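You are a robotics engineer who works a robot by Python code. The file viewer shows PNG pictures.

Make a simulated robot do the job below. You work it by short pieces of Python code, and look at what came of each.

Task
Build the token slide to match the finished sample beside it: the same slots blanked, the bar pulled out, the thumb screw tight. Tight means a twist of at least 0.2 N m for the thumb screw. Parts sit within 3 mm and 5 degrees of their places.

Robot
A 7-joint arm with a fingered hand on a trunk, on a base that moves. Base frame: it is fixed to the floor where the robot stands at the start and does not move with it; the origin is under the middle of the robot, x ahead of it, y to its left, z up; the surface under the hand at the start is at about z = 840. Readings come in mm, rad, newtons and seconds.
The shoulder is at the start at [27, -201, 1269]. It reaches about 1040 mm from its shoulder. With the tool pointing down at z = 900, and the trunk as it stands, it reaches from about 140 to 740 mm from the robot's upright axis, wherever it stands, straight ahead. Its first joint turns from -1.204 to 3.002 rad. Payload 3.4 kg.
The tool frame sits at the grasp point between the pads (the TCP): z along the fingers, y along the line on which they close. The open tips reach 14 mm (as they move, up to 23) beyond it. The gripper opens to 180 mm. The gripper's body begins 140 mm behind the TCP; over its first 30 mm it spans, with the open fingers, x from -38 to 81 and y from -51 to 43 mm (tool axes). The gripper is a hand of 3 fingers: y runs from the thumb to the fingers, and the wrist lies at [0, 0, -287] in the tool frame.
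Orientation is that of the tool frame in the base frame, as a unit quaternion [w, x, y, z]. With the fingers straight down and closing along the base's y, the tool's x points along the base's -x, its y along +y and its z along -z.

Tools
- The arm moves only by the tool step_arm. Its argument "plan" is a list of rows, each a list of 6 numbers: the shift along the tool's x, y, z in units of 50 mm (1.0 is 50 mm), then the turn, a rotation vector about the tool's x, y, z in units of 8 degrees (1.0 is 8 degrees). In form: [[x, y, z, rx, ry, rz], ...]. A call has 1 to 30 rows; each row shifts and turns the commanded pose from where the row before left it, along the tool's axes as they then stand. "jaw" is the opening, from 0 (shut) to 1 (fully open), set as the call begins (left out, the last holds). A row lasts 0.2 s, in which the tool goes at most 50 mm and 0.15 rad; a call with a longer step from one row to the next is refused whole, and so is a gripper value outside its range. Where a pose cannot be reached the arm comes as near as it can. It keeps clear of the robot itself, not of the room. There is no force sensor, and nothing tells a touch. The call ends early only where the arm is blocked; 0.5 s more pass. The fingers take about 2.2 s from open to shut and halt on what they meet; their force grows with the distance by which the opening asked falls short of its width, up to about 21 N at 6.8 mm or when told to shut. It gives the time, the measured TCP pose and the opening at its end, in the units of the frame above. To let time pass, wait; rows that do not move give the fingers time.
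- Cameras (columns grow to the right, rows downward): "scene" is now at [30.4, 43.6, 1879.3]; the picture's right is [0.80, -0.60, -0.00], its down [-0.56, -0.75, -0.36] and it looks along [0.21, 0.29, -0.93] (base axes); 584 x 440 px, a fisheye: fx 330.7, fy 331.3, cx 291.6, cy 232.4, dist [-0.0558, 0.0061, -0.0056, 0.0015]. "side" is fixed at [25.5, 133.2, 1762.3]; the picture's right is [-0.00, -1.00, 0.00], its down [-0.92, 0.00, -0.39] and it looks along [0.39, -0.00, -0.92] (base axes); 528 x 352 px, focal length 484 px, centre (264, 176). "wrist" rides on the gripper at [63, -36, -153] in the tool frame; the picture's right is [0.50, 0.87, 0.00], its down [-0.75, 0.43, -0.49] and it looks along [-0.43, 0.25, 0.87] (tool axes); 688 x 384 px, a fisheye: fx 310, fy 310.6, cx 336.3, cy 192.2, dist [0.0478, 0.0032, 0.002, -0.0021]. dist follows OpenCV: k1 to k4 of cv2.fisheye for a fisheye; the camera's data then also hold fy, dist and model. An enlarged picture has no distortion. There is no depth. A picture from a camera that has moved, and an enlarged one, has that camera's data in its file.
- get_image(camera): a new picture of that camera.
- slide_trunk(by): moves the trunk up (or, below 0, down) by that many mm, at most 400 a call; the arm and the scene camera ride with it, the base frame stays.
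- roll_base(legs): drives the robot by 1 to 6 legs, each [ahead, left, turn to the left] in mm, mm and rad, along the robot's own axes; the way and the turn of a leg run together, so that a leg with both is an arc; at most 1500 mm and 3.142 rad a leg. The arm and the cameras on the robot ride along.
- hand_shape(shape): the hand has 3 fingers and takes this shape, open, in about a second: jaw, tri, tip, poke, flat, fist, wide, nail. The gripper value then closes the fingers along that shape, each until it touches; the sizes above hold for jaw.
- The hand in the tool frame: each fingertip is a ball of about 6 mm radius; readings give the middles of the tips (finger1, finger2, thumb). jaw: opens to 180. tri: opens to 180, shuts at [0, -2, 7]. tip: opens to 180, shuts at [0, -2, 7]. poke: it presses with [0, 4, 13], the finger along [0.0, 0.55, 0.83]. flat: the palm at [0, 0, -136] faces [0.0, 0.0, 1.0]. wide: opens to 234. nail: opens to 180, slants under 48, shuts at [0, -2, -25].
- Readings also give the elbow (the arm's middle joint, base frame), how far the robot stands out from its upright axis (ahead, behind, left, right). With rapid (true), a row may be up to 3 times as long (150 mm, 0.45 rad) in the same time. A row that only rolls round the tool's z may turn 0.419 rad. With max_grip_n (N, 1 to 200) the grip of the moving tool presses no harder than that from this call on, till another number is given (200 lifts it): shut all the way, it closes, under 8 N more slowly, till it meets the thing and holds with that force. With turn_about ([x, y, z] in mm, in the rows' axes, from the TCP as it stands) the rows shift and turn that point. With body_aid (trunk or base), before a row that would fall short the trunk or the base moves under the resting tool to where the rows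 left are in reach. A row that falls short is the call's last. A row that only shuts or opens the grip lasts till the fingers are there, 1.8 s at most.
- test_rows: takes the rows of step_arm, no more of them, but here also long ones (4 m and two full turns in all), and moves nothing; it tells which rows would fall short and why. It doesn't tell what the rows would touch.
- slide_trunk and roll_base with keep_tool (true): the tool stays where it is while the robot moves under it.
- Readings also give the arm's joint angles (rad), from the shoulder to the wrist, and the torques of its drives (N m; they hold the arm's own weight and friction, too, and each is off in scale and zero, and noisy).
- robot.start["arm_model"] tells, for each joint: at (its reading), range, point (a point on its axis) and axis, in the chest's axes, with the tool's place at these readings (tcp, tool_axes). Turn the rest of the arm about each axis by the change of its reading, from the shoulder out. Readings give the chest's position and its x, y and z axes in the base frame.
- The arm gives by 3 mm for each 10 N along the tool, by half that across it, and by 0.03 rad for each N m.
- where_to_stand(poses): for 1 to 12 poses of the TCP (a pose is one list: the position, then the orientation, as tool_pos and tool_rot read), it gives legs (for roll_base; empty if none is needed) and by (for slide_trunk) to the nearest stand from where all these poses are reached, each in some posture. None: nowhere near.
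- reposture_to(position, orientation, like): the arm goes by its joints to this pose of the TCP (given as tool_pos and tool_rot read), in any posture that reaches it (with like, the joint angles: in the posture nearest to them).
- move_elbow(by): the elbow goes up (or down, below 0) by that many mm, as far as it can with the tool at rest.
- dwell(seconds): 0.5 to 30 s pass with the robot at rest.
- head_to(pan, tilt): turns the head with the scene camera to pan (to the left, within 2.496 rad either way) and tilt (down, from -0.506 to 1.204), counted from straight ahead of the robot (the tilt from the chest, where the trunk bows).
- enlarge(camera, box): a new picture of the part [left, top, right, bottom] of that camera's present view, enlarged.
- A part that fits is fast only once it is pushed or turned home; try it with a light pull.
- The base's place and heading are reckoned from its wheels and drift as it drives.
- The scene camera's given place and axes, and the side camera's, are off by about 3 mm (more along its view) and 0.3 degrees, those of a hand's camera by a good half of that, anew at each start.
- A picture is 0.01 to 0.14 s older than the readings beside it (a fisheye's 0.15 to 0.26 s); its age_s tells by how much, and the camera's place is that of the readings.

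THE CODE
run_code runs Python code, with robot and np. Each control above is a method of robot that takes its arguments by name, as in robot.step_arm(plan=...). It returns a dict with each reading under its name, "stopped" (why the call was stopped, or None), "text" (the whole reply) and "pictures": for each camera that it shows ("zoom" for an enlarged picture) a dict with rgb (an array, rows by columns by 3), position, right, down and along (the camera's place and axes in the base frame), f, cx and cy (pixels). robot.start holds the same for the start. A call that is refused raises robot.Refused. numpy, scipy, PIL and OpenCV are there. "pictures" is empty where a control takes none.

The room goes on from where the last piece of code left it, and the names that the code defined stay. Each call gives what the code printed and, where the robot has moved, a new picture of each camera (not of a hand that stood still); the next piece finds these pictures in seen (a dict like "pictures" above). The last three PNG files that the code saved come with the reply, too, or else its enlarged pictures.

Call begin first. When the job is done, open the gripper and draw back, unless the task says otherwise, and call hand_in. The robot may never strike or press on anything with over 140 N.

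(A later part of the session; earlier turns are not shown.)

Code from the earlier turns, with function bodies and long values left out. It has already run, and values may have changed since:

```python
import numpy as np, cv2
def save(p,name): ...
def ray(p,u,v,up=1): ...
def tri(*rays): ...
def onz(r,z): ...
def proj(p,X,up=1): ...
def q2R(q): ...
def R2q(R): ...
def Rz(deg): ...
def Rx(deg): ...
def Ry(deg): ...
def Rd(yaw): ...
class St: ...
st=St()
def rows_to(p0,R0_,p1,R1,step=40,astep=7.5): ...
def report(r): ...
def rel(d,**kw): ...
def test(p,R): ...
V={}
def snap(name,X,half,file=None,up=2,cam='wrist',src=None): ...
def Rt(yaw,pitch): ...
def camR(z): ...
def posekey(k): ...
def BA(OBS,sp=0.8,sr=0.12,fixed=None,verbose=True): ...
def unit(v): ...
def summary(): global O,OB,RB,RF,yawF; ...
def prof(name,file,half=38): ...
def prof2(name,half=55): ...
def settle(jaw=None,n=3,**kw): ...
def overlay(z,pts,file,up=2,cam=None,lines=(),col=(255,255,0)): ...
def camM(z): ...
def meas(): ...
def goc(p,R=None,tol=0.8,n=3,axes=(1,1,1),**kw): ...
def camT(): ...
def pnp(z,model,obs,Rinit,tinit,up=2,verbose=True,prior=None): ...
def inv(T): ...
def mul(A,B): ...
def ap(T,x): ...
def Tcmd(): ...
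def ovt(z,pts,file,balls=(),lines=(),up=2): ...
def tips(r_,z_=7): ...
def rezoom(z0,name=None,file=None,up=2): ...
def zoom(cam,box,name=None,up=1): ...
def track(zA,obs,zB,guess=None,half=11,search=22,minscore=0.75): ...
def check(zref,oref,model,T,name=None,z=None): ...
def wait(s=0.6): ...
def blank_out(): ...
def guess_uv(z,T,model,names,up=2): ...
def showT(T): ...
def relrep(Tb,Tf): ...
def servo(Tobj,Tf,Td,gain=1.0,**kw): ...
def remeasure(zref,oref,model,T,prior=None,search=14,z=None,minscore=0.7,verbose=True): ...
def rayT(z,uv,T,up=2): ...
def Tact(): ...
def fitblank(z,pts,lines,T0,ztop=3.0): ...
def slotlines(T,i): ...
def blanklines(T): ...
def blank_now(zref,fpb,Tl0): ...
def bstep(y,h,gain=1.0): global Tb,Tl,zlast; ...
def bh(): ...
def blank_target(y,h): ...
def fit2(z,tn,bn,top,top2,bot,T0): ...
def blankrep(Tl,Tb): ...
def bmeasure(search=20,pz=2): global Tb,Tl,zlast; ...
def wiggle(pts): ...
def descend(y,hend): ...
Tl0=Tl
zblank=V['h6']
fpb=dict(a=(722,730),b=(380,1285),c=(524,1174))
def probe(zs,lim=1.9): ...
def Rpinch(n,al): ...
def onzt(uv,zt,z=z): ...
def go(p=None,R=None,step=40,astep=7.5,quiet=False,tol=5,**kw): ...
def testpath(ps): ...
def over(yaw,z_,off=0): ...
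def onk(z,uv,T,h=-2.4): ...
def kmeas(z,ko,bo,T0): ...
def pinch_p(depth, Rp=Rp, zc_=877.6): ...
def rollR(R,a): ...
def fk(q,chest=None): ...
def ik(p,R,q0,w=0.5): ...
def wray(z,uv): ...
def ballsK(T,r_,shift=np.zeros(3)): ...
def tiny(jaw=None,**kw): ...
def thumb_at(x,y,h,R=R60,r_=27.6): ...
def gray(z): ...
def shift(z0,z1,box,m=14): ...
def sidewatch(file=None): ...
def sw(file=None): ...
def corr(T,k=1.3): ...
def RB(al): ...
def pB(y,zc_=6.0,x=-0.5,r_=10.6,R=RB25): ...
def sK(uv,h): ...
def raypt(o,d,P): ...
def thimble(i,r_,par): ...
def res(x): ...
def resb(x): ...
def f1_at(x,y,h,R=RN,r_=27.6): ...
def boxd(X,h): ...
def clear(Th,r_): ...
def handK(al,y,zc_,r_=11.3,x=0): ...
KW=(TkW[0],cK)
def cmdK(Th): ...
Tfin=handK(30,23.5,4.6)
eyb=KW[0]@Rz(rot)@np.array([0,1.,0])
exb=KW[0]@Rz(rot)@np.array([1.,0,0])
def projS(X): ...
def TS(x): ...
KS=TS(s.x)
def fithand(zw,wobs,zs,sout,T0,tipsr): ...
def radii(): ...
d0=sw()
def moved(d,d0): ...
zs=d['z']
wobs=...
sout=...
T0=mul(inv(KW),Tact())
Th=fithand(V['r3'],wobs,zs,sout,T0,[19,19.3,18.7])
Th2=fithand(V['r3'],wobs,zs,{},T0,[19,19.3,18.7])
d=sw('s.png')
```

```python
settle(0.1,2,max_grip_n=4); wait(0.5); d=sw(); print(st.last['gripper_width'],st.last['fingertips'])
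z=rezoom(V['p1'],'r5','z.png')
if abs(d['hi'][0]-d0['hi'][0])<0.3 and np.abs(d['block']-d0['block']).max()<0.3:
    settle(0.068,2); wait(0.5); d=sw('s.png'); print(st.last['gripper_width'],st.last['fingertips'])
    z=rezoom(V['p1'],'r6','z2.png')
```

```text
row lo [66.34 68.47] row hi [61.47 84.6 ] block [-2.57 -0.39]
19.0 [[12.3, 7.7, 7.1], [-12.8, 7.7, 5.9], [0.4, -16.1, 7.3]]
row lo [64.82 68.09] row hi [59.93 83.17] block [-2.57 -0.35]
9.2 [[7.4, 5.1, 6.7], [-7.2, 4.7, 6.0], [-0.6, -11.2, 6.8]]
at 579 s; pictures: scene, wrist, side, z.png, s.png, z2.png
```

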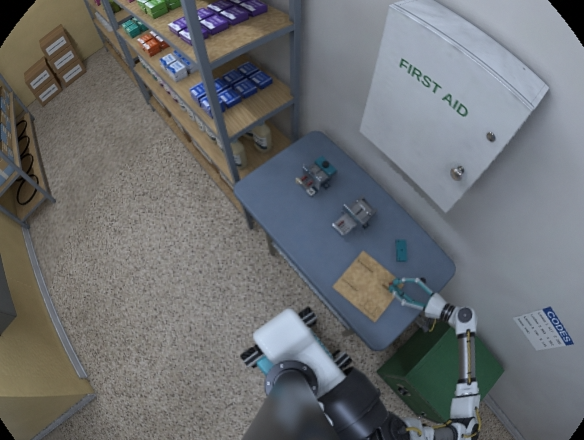

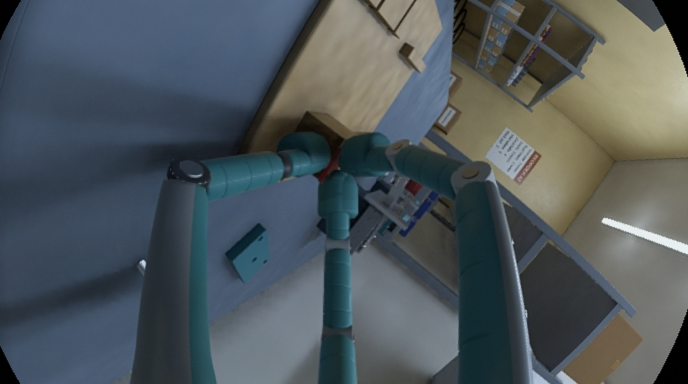

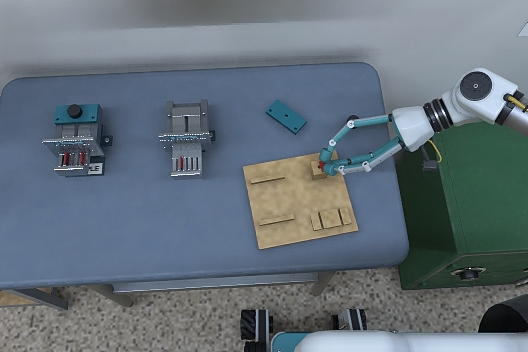

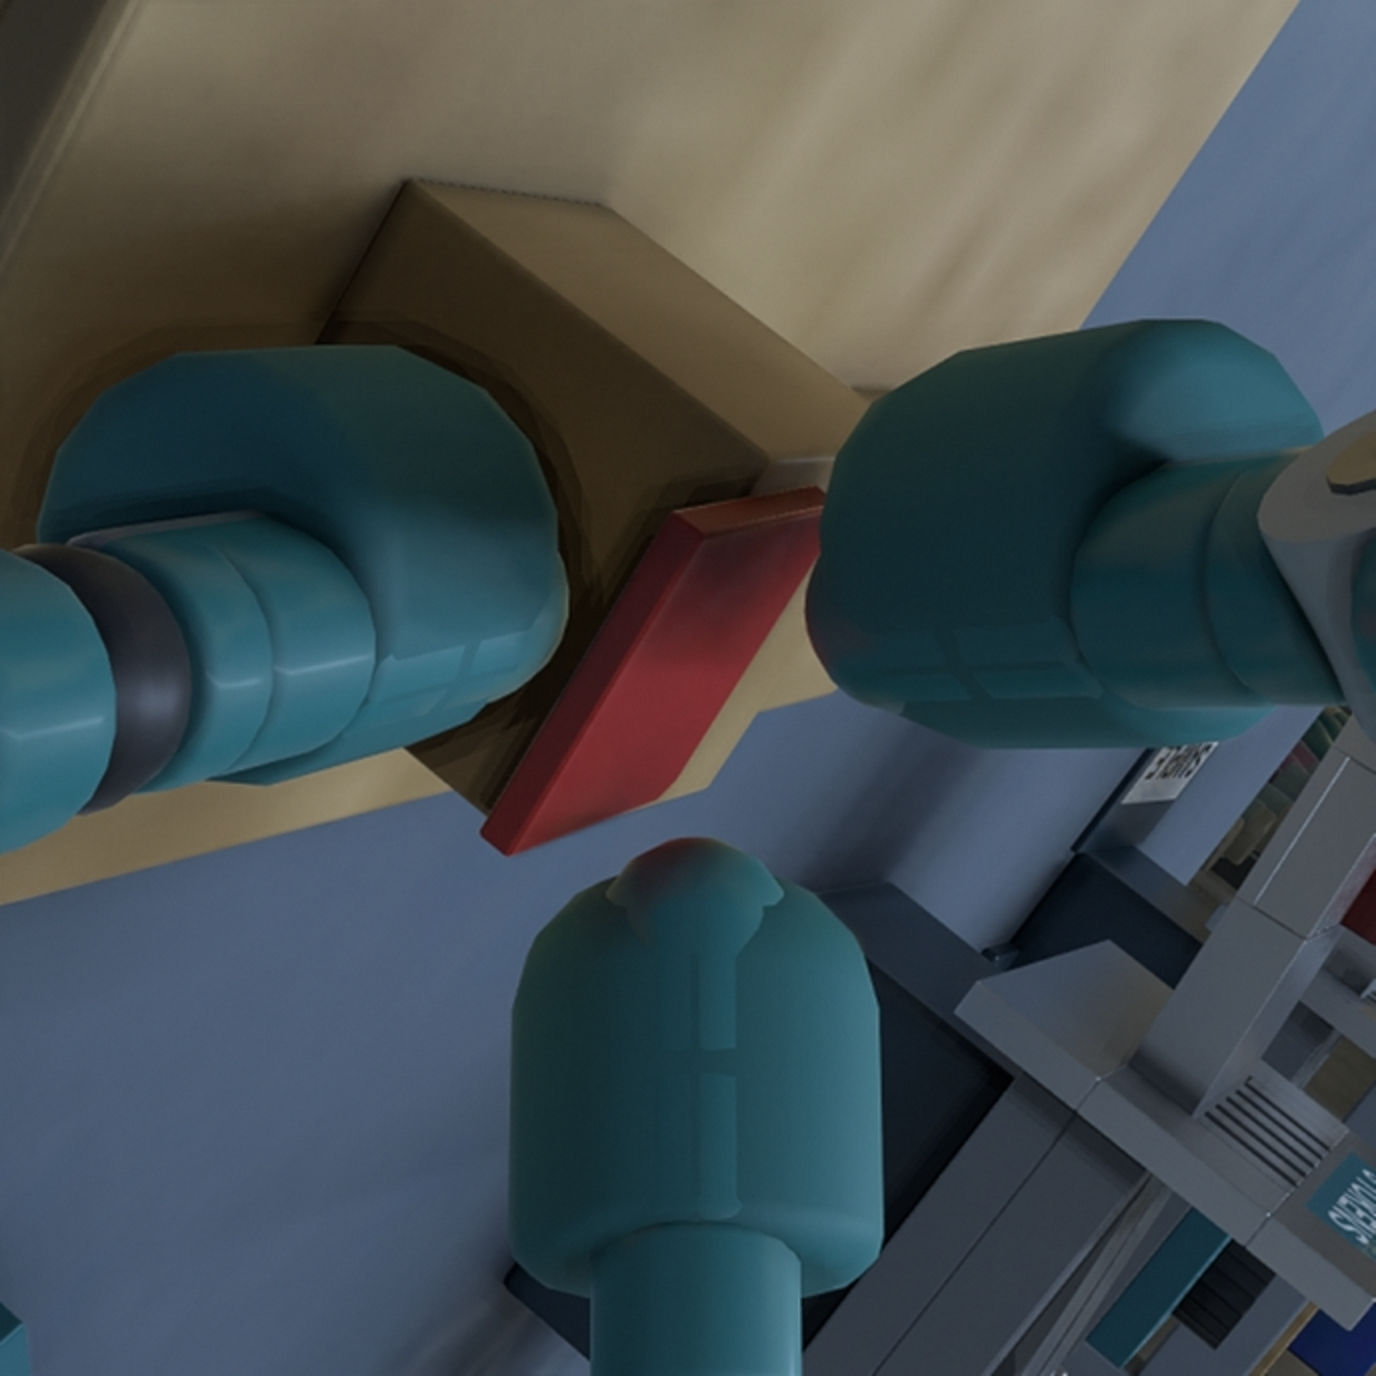

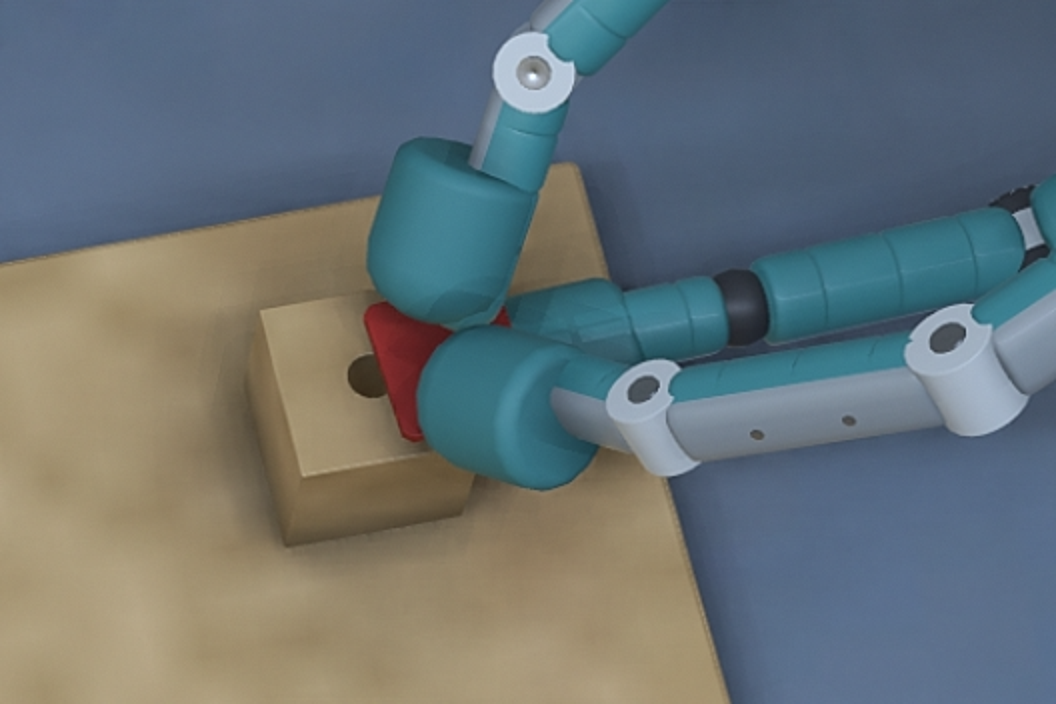

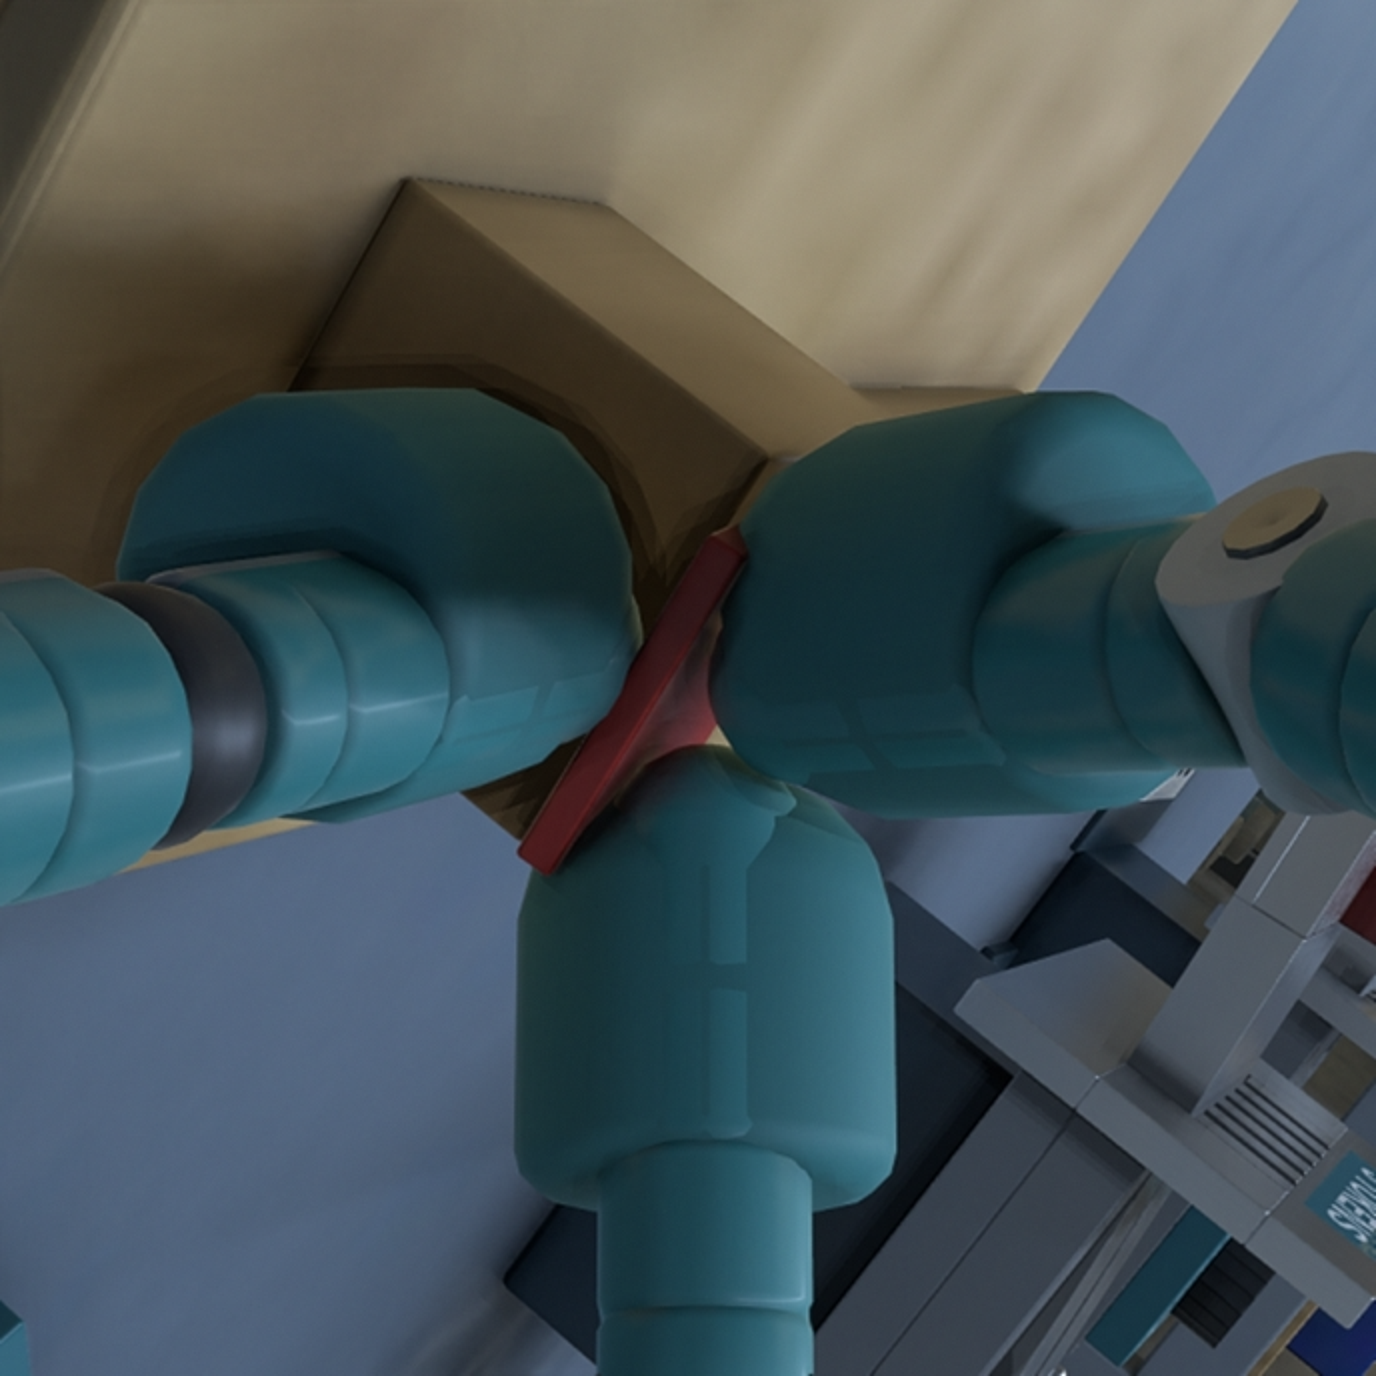

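```python
settle(0,1,max_grip_n=6); wait(0.6); print(st.last['gripper_width'],st.last['fingertips'])
z=rezoom(V['p1'],'r7','z.png')
go(st.p+[0,0,5],step=1.2,quiet=True); wait(0.6); print(st.last['gripper_width'],st.last['fingertips'])
d=sw('s.png'); z=rezoom(V['p1'],'r8','z2.png')
```

```text
8.4 [[3.9, 5.2, 6.3], [-5.3, 5.1, 6.1], [0.0, -8.3, 6.2]]
7.8 [[4.2, 4.0, 5.8], [-4.9, 3.2, 5.2], [0.0, -8.3, 6.2]]
row lo [64.75 68.02] row hi [60.13 67.42] block [-2.57 -0.35]
at 582 s; pictures: scene, wrist, side, z.png, s.png, z2.png
```

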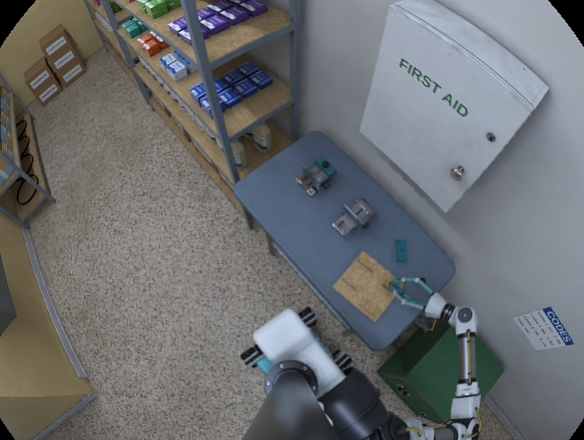

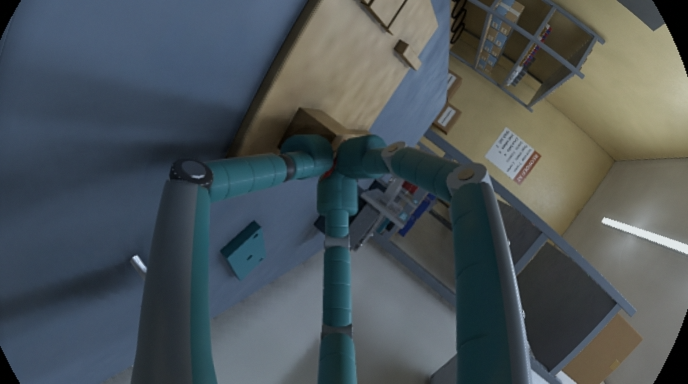

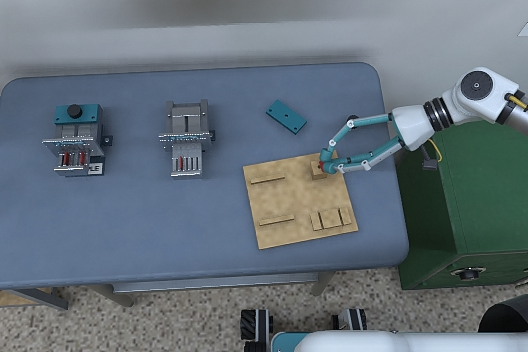

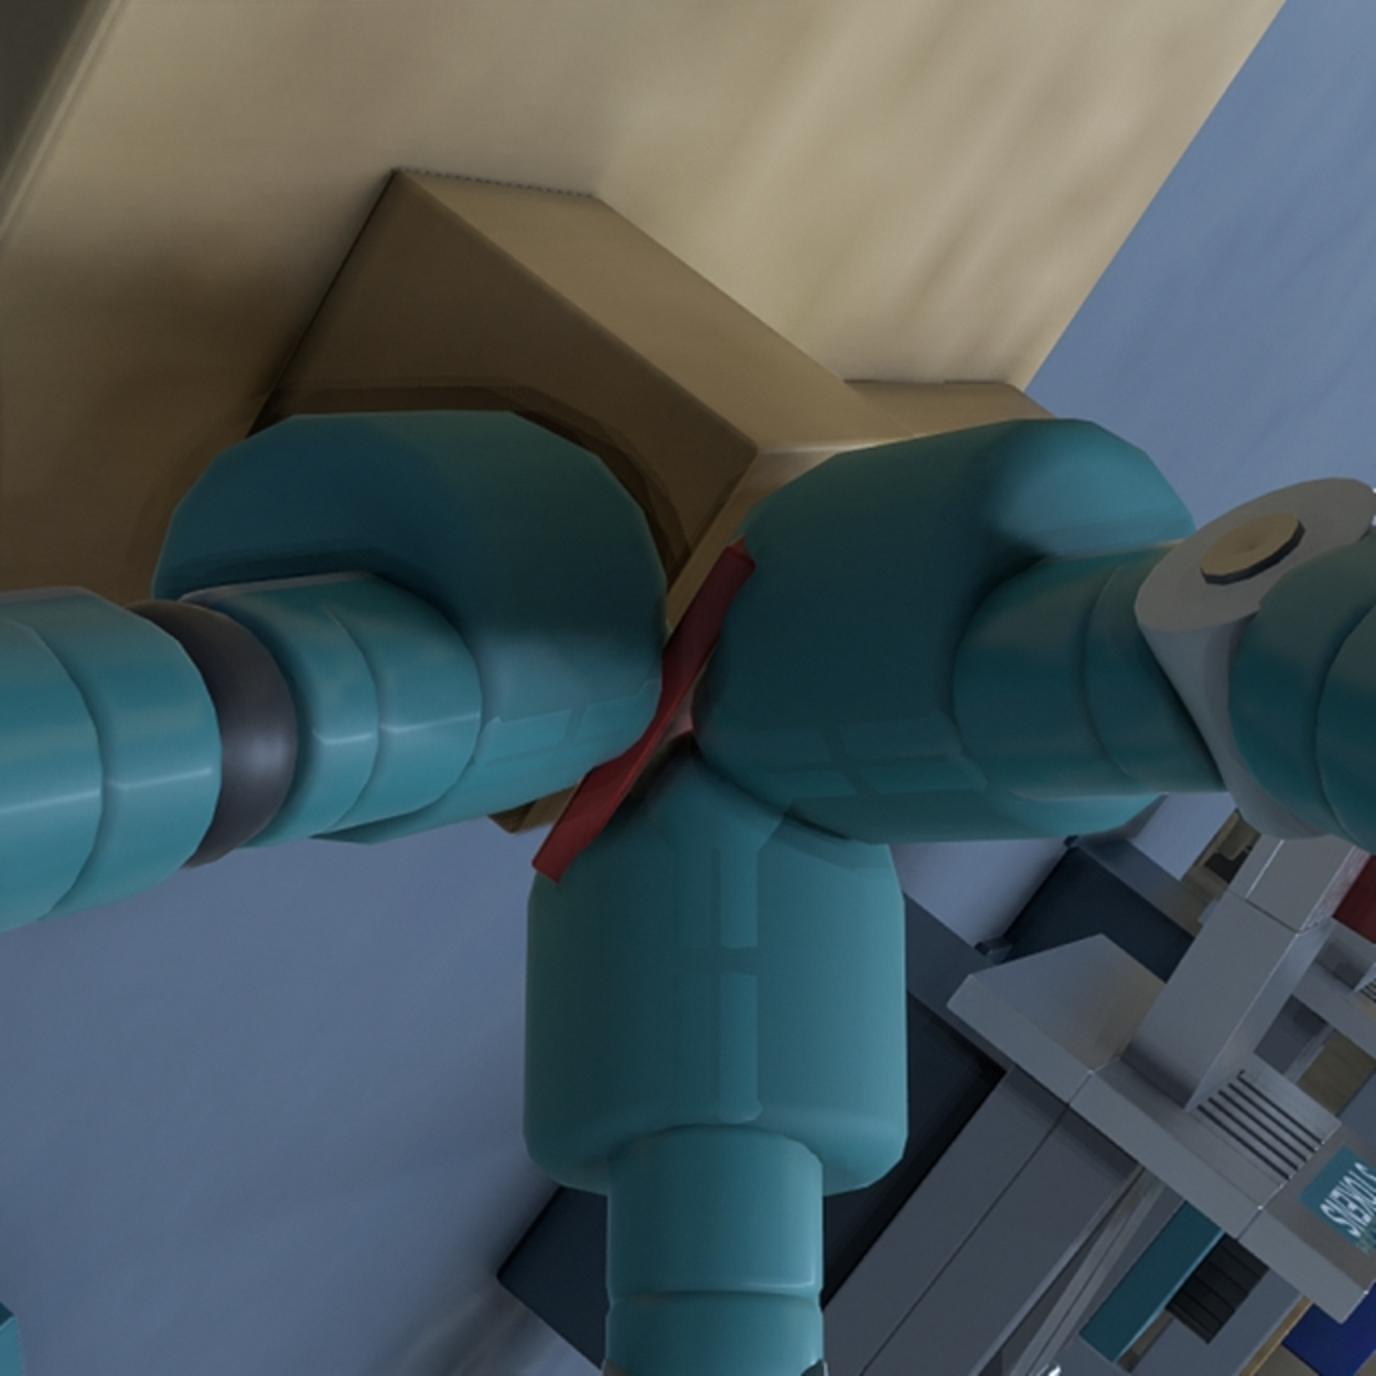

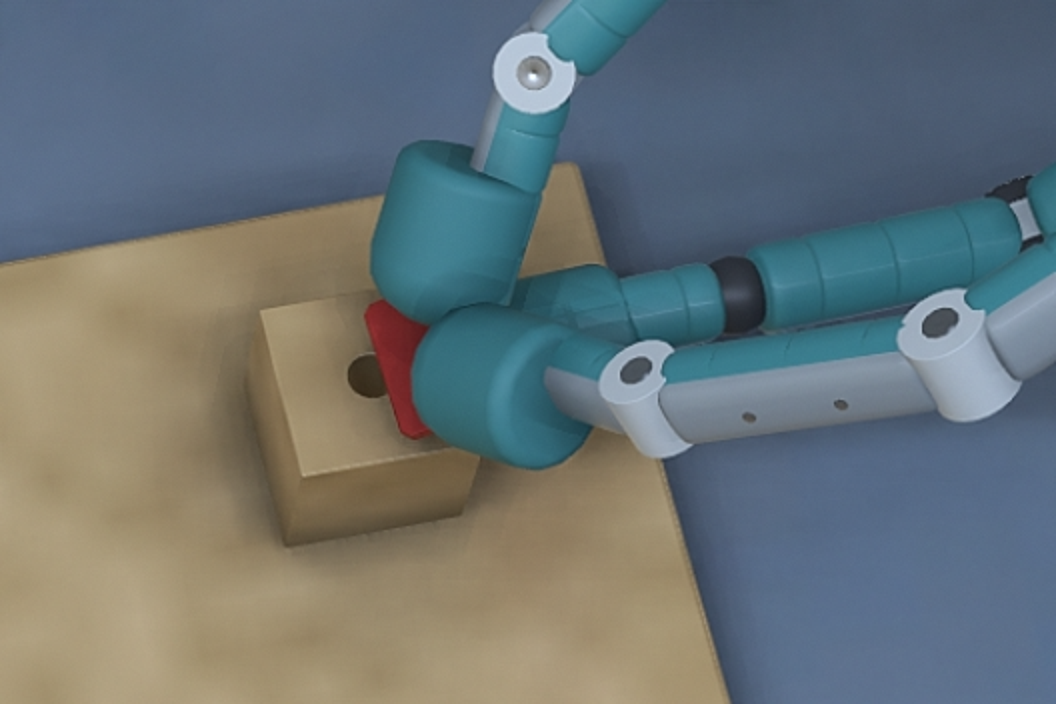

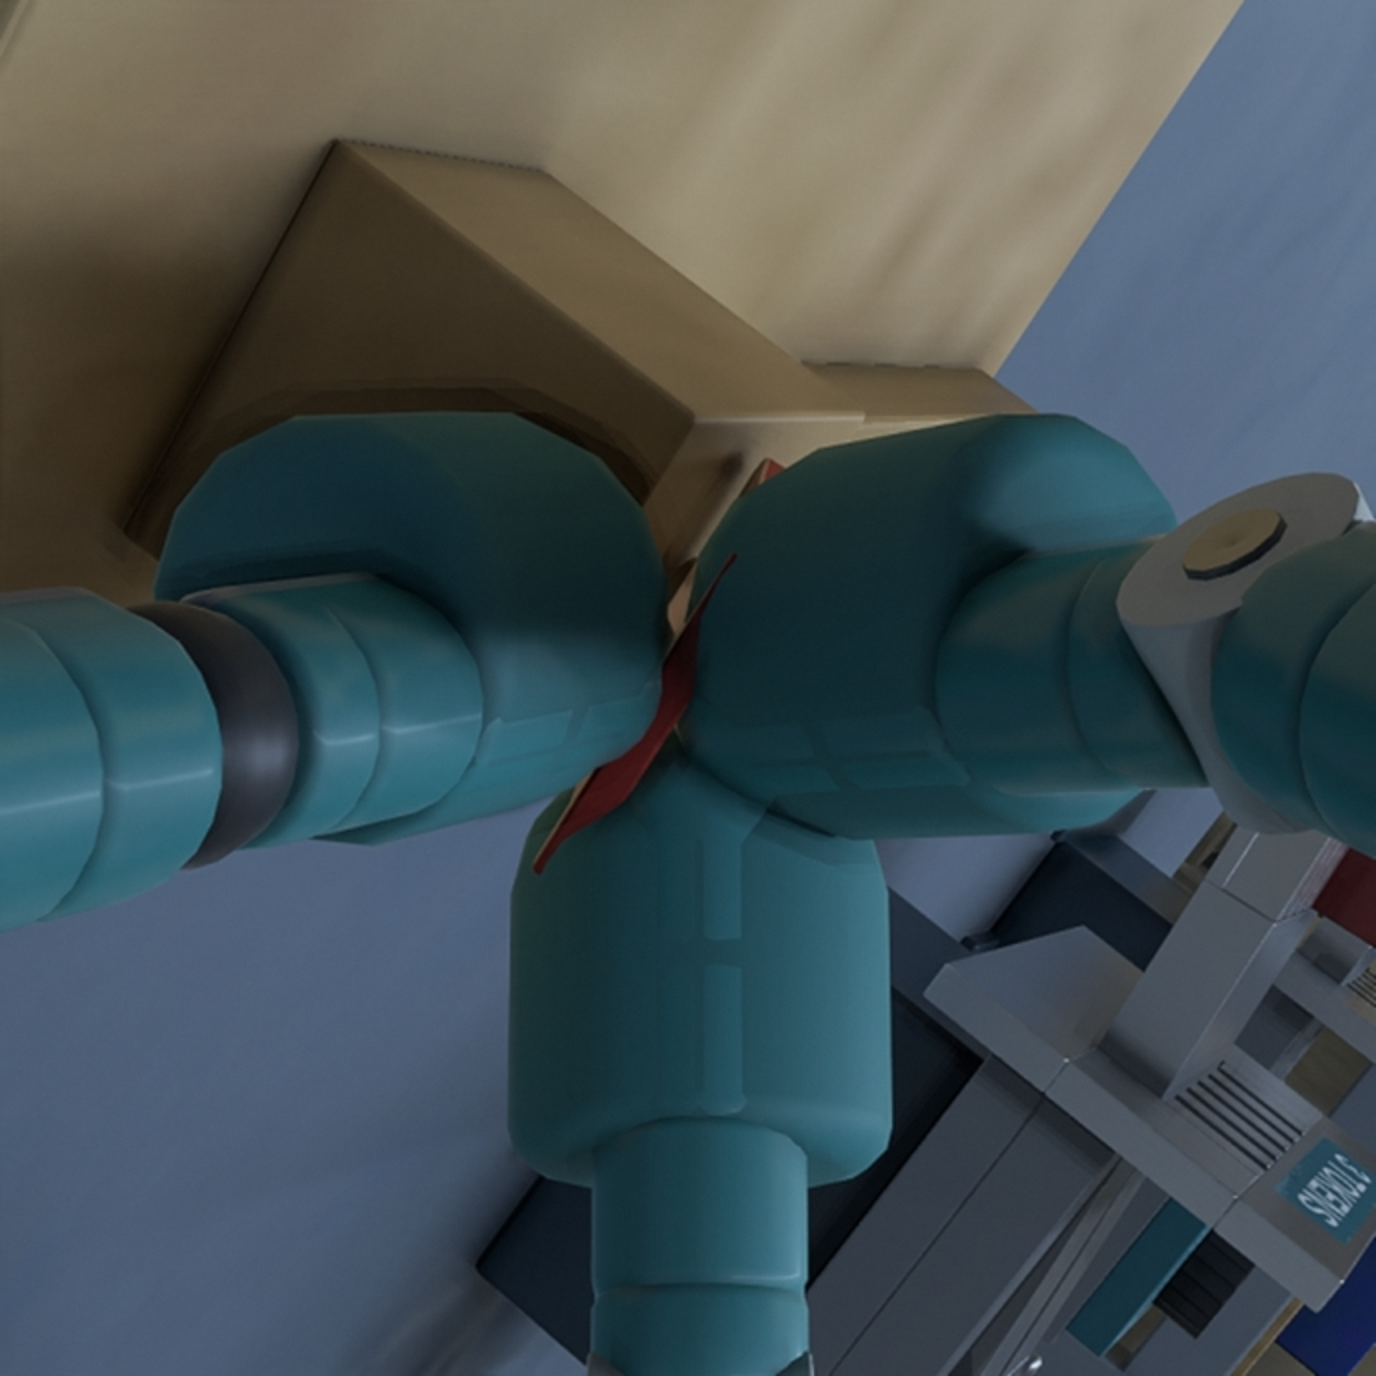

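```python
go(st.p+[0,0,6],step=1.5,quiet=True); wait(0.6)
z=zoom('wrist',zblank['box'],'z.png',2); V['u1']=z; print(zblank['box'],st.last['gripper_width'],st.last['fingertips'])
settle(0,1,max_grip_n=12); wait(1.5)
z=zoom('wrist',zblank['box'],'z2.png',2); V['u2']=z; print(st.last['gripper_width'],st.last['fingertips'])
d=sw('s.png')
print(fpb,Tl0)
```

```text
[310, 118, 370, 178] 7.8 [[4.2, 4.0, 5.8], [-4.9, 3.2, 5.2], [0.0, -8.3, 6.2]]
7.2 [[3.7, 3.6, 5.3], [-4.9, 3.2, 5.2], [-0.2, -7.3, 6.2]]
row lo [66.78 70.92] row hi [61.91 68.33] block [-2.53 -0.39]
{'a': (722, 730), 'b': (380, 1285), 'c': (524, 1174)} (array([[ 1.  ,  0.02,  0.04],
       [-0.02,  1.  , -0.  ],
       [-0.04,  0.  ,  1.  ]]), array([ 0.58, -2.42,  1.62]))
at 586 s; pictures: scene, wrist, side, z.png, z2.png, s.png
```

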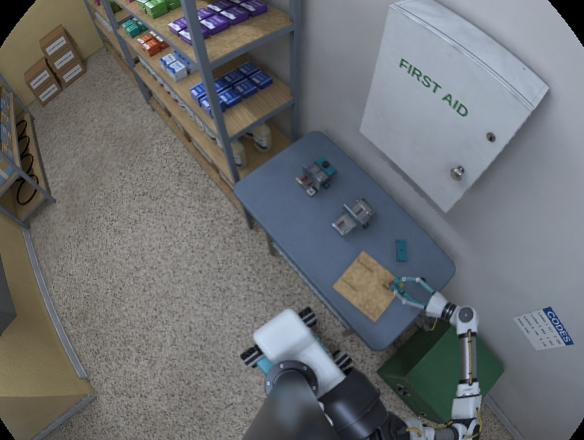

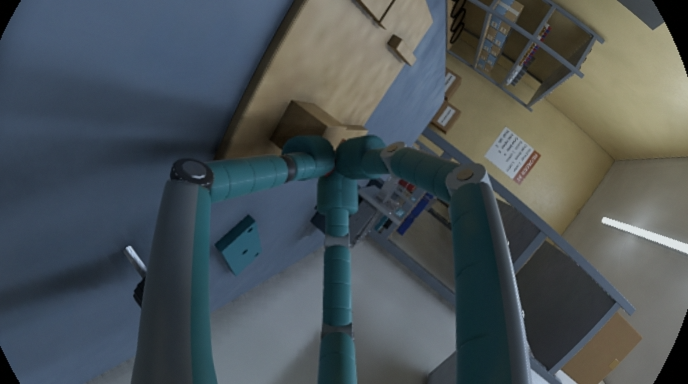

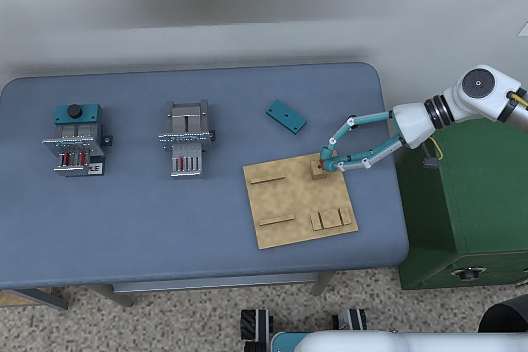

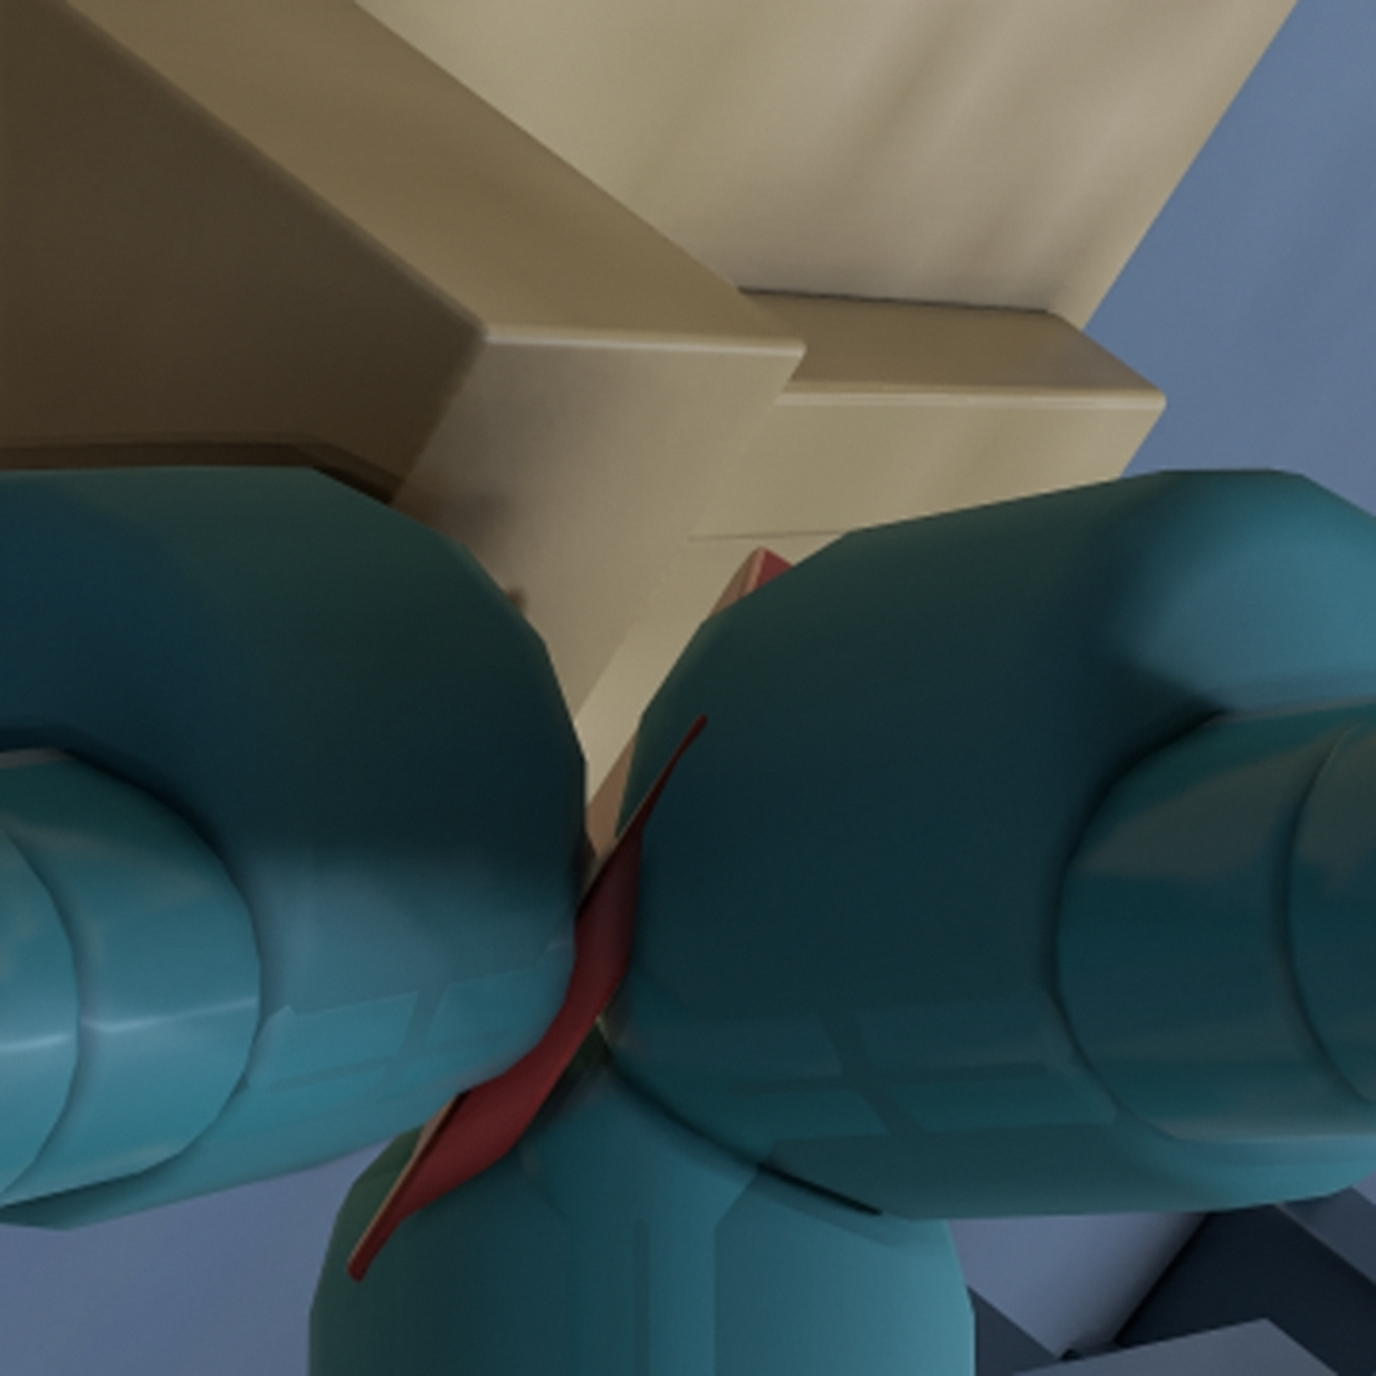

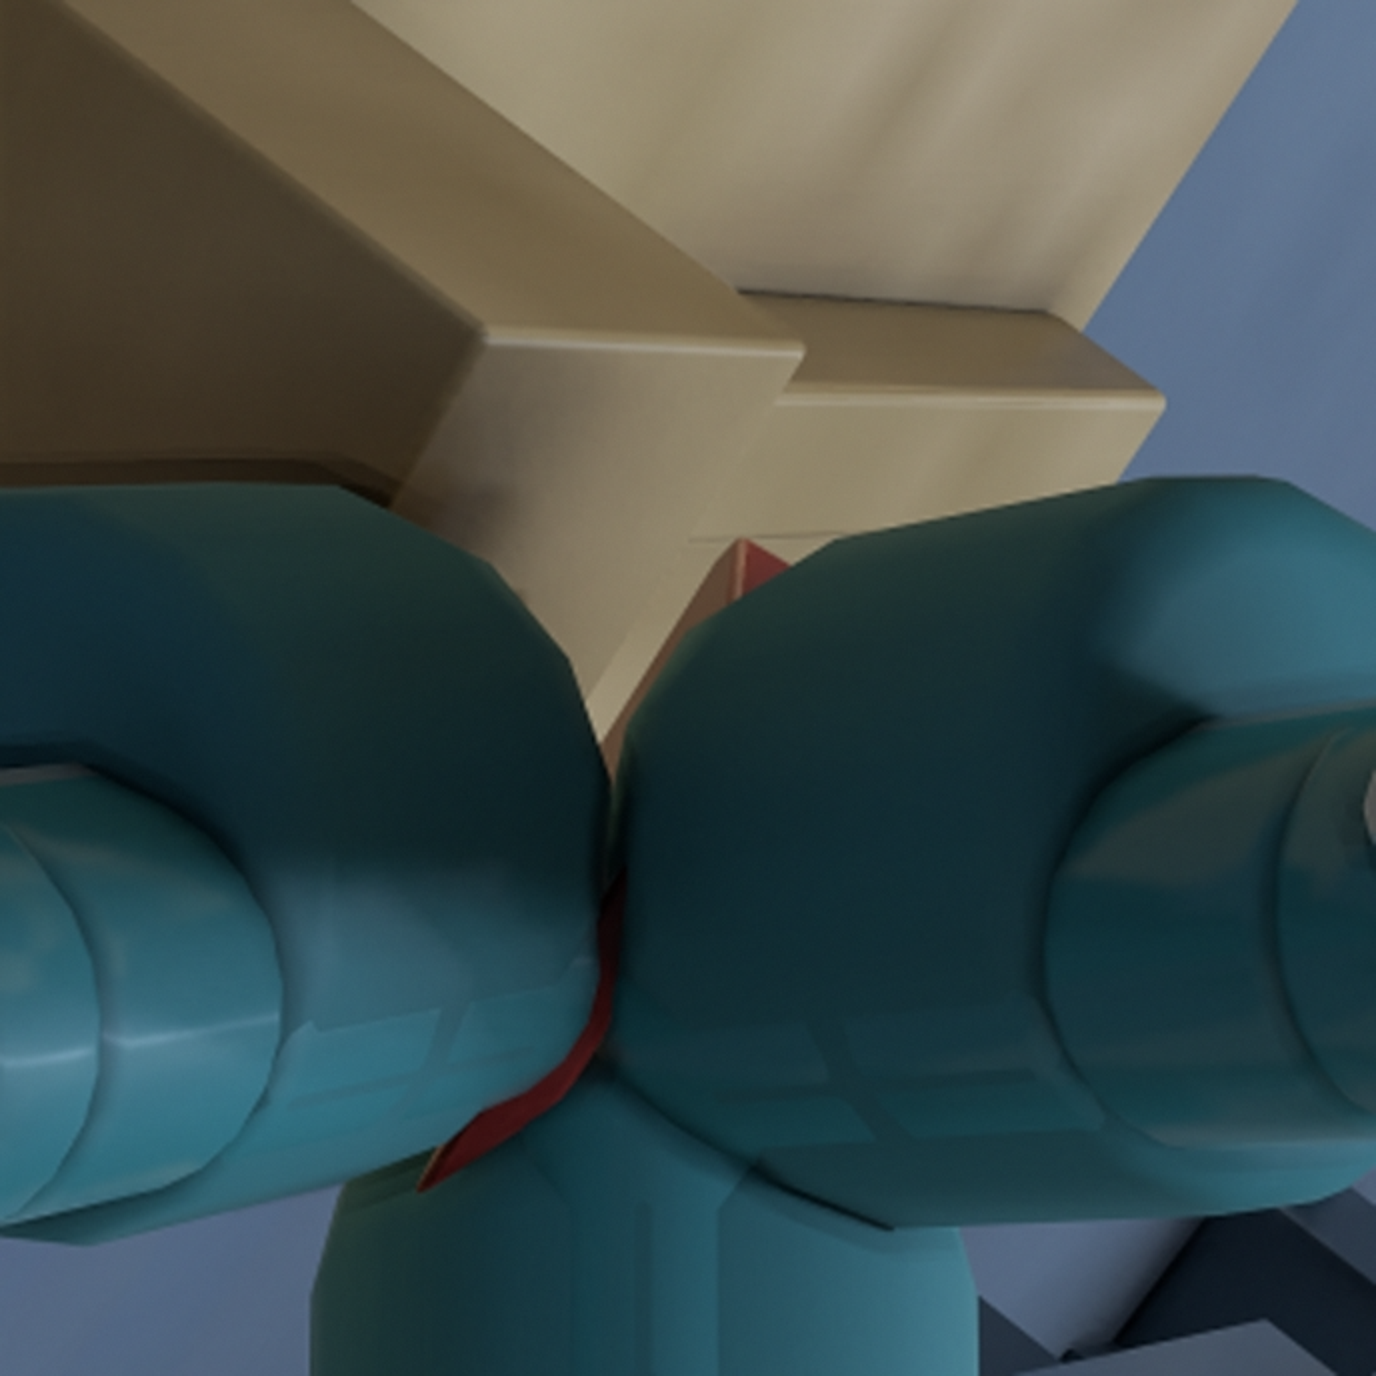

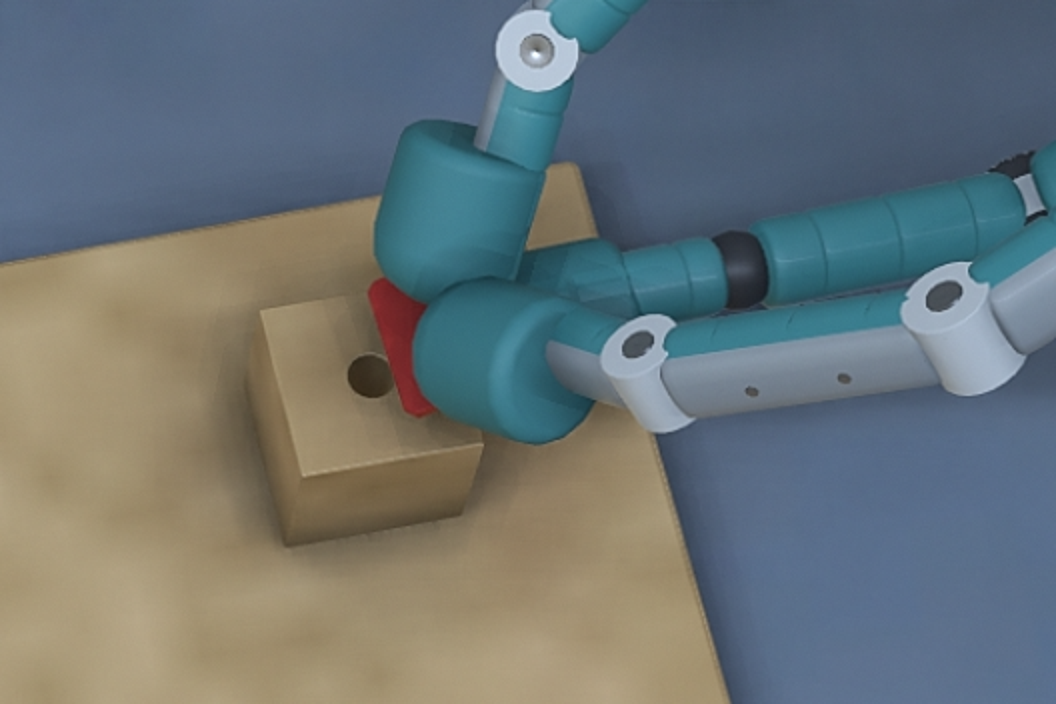

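```python
settle(0,1,max_grip_n=7); wait(1.0)
z=zoom('wrist',zblank['box'],'z2.png',2); V['u3']=z; print(st.last['gripper_width'],st.last['fingertips'])
d=sw('s.png'); zs=d['z']
zk=rezoom(V['p1'],'u3k','z.png')
```

```text
7.1 [[3.7, 3.6, 5.3], [-4.9, 3.2, 5.2], [0.2, -8.2, 5.9]]
row lo [66.45 70.66] row hi [61.58 68.32] block [-2.53 -0.39]
at 588 s; pictures: scene, wrist, side, z2.png, s.png, z.png
```

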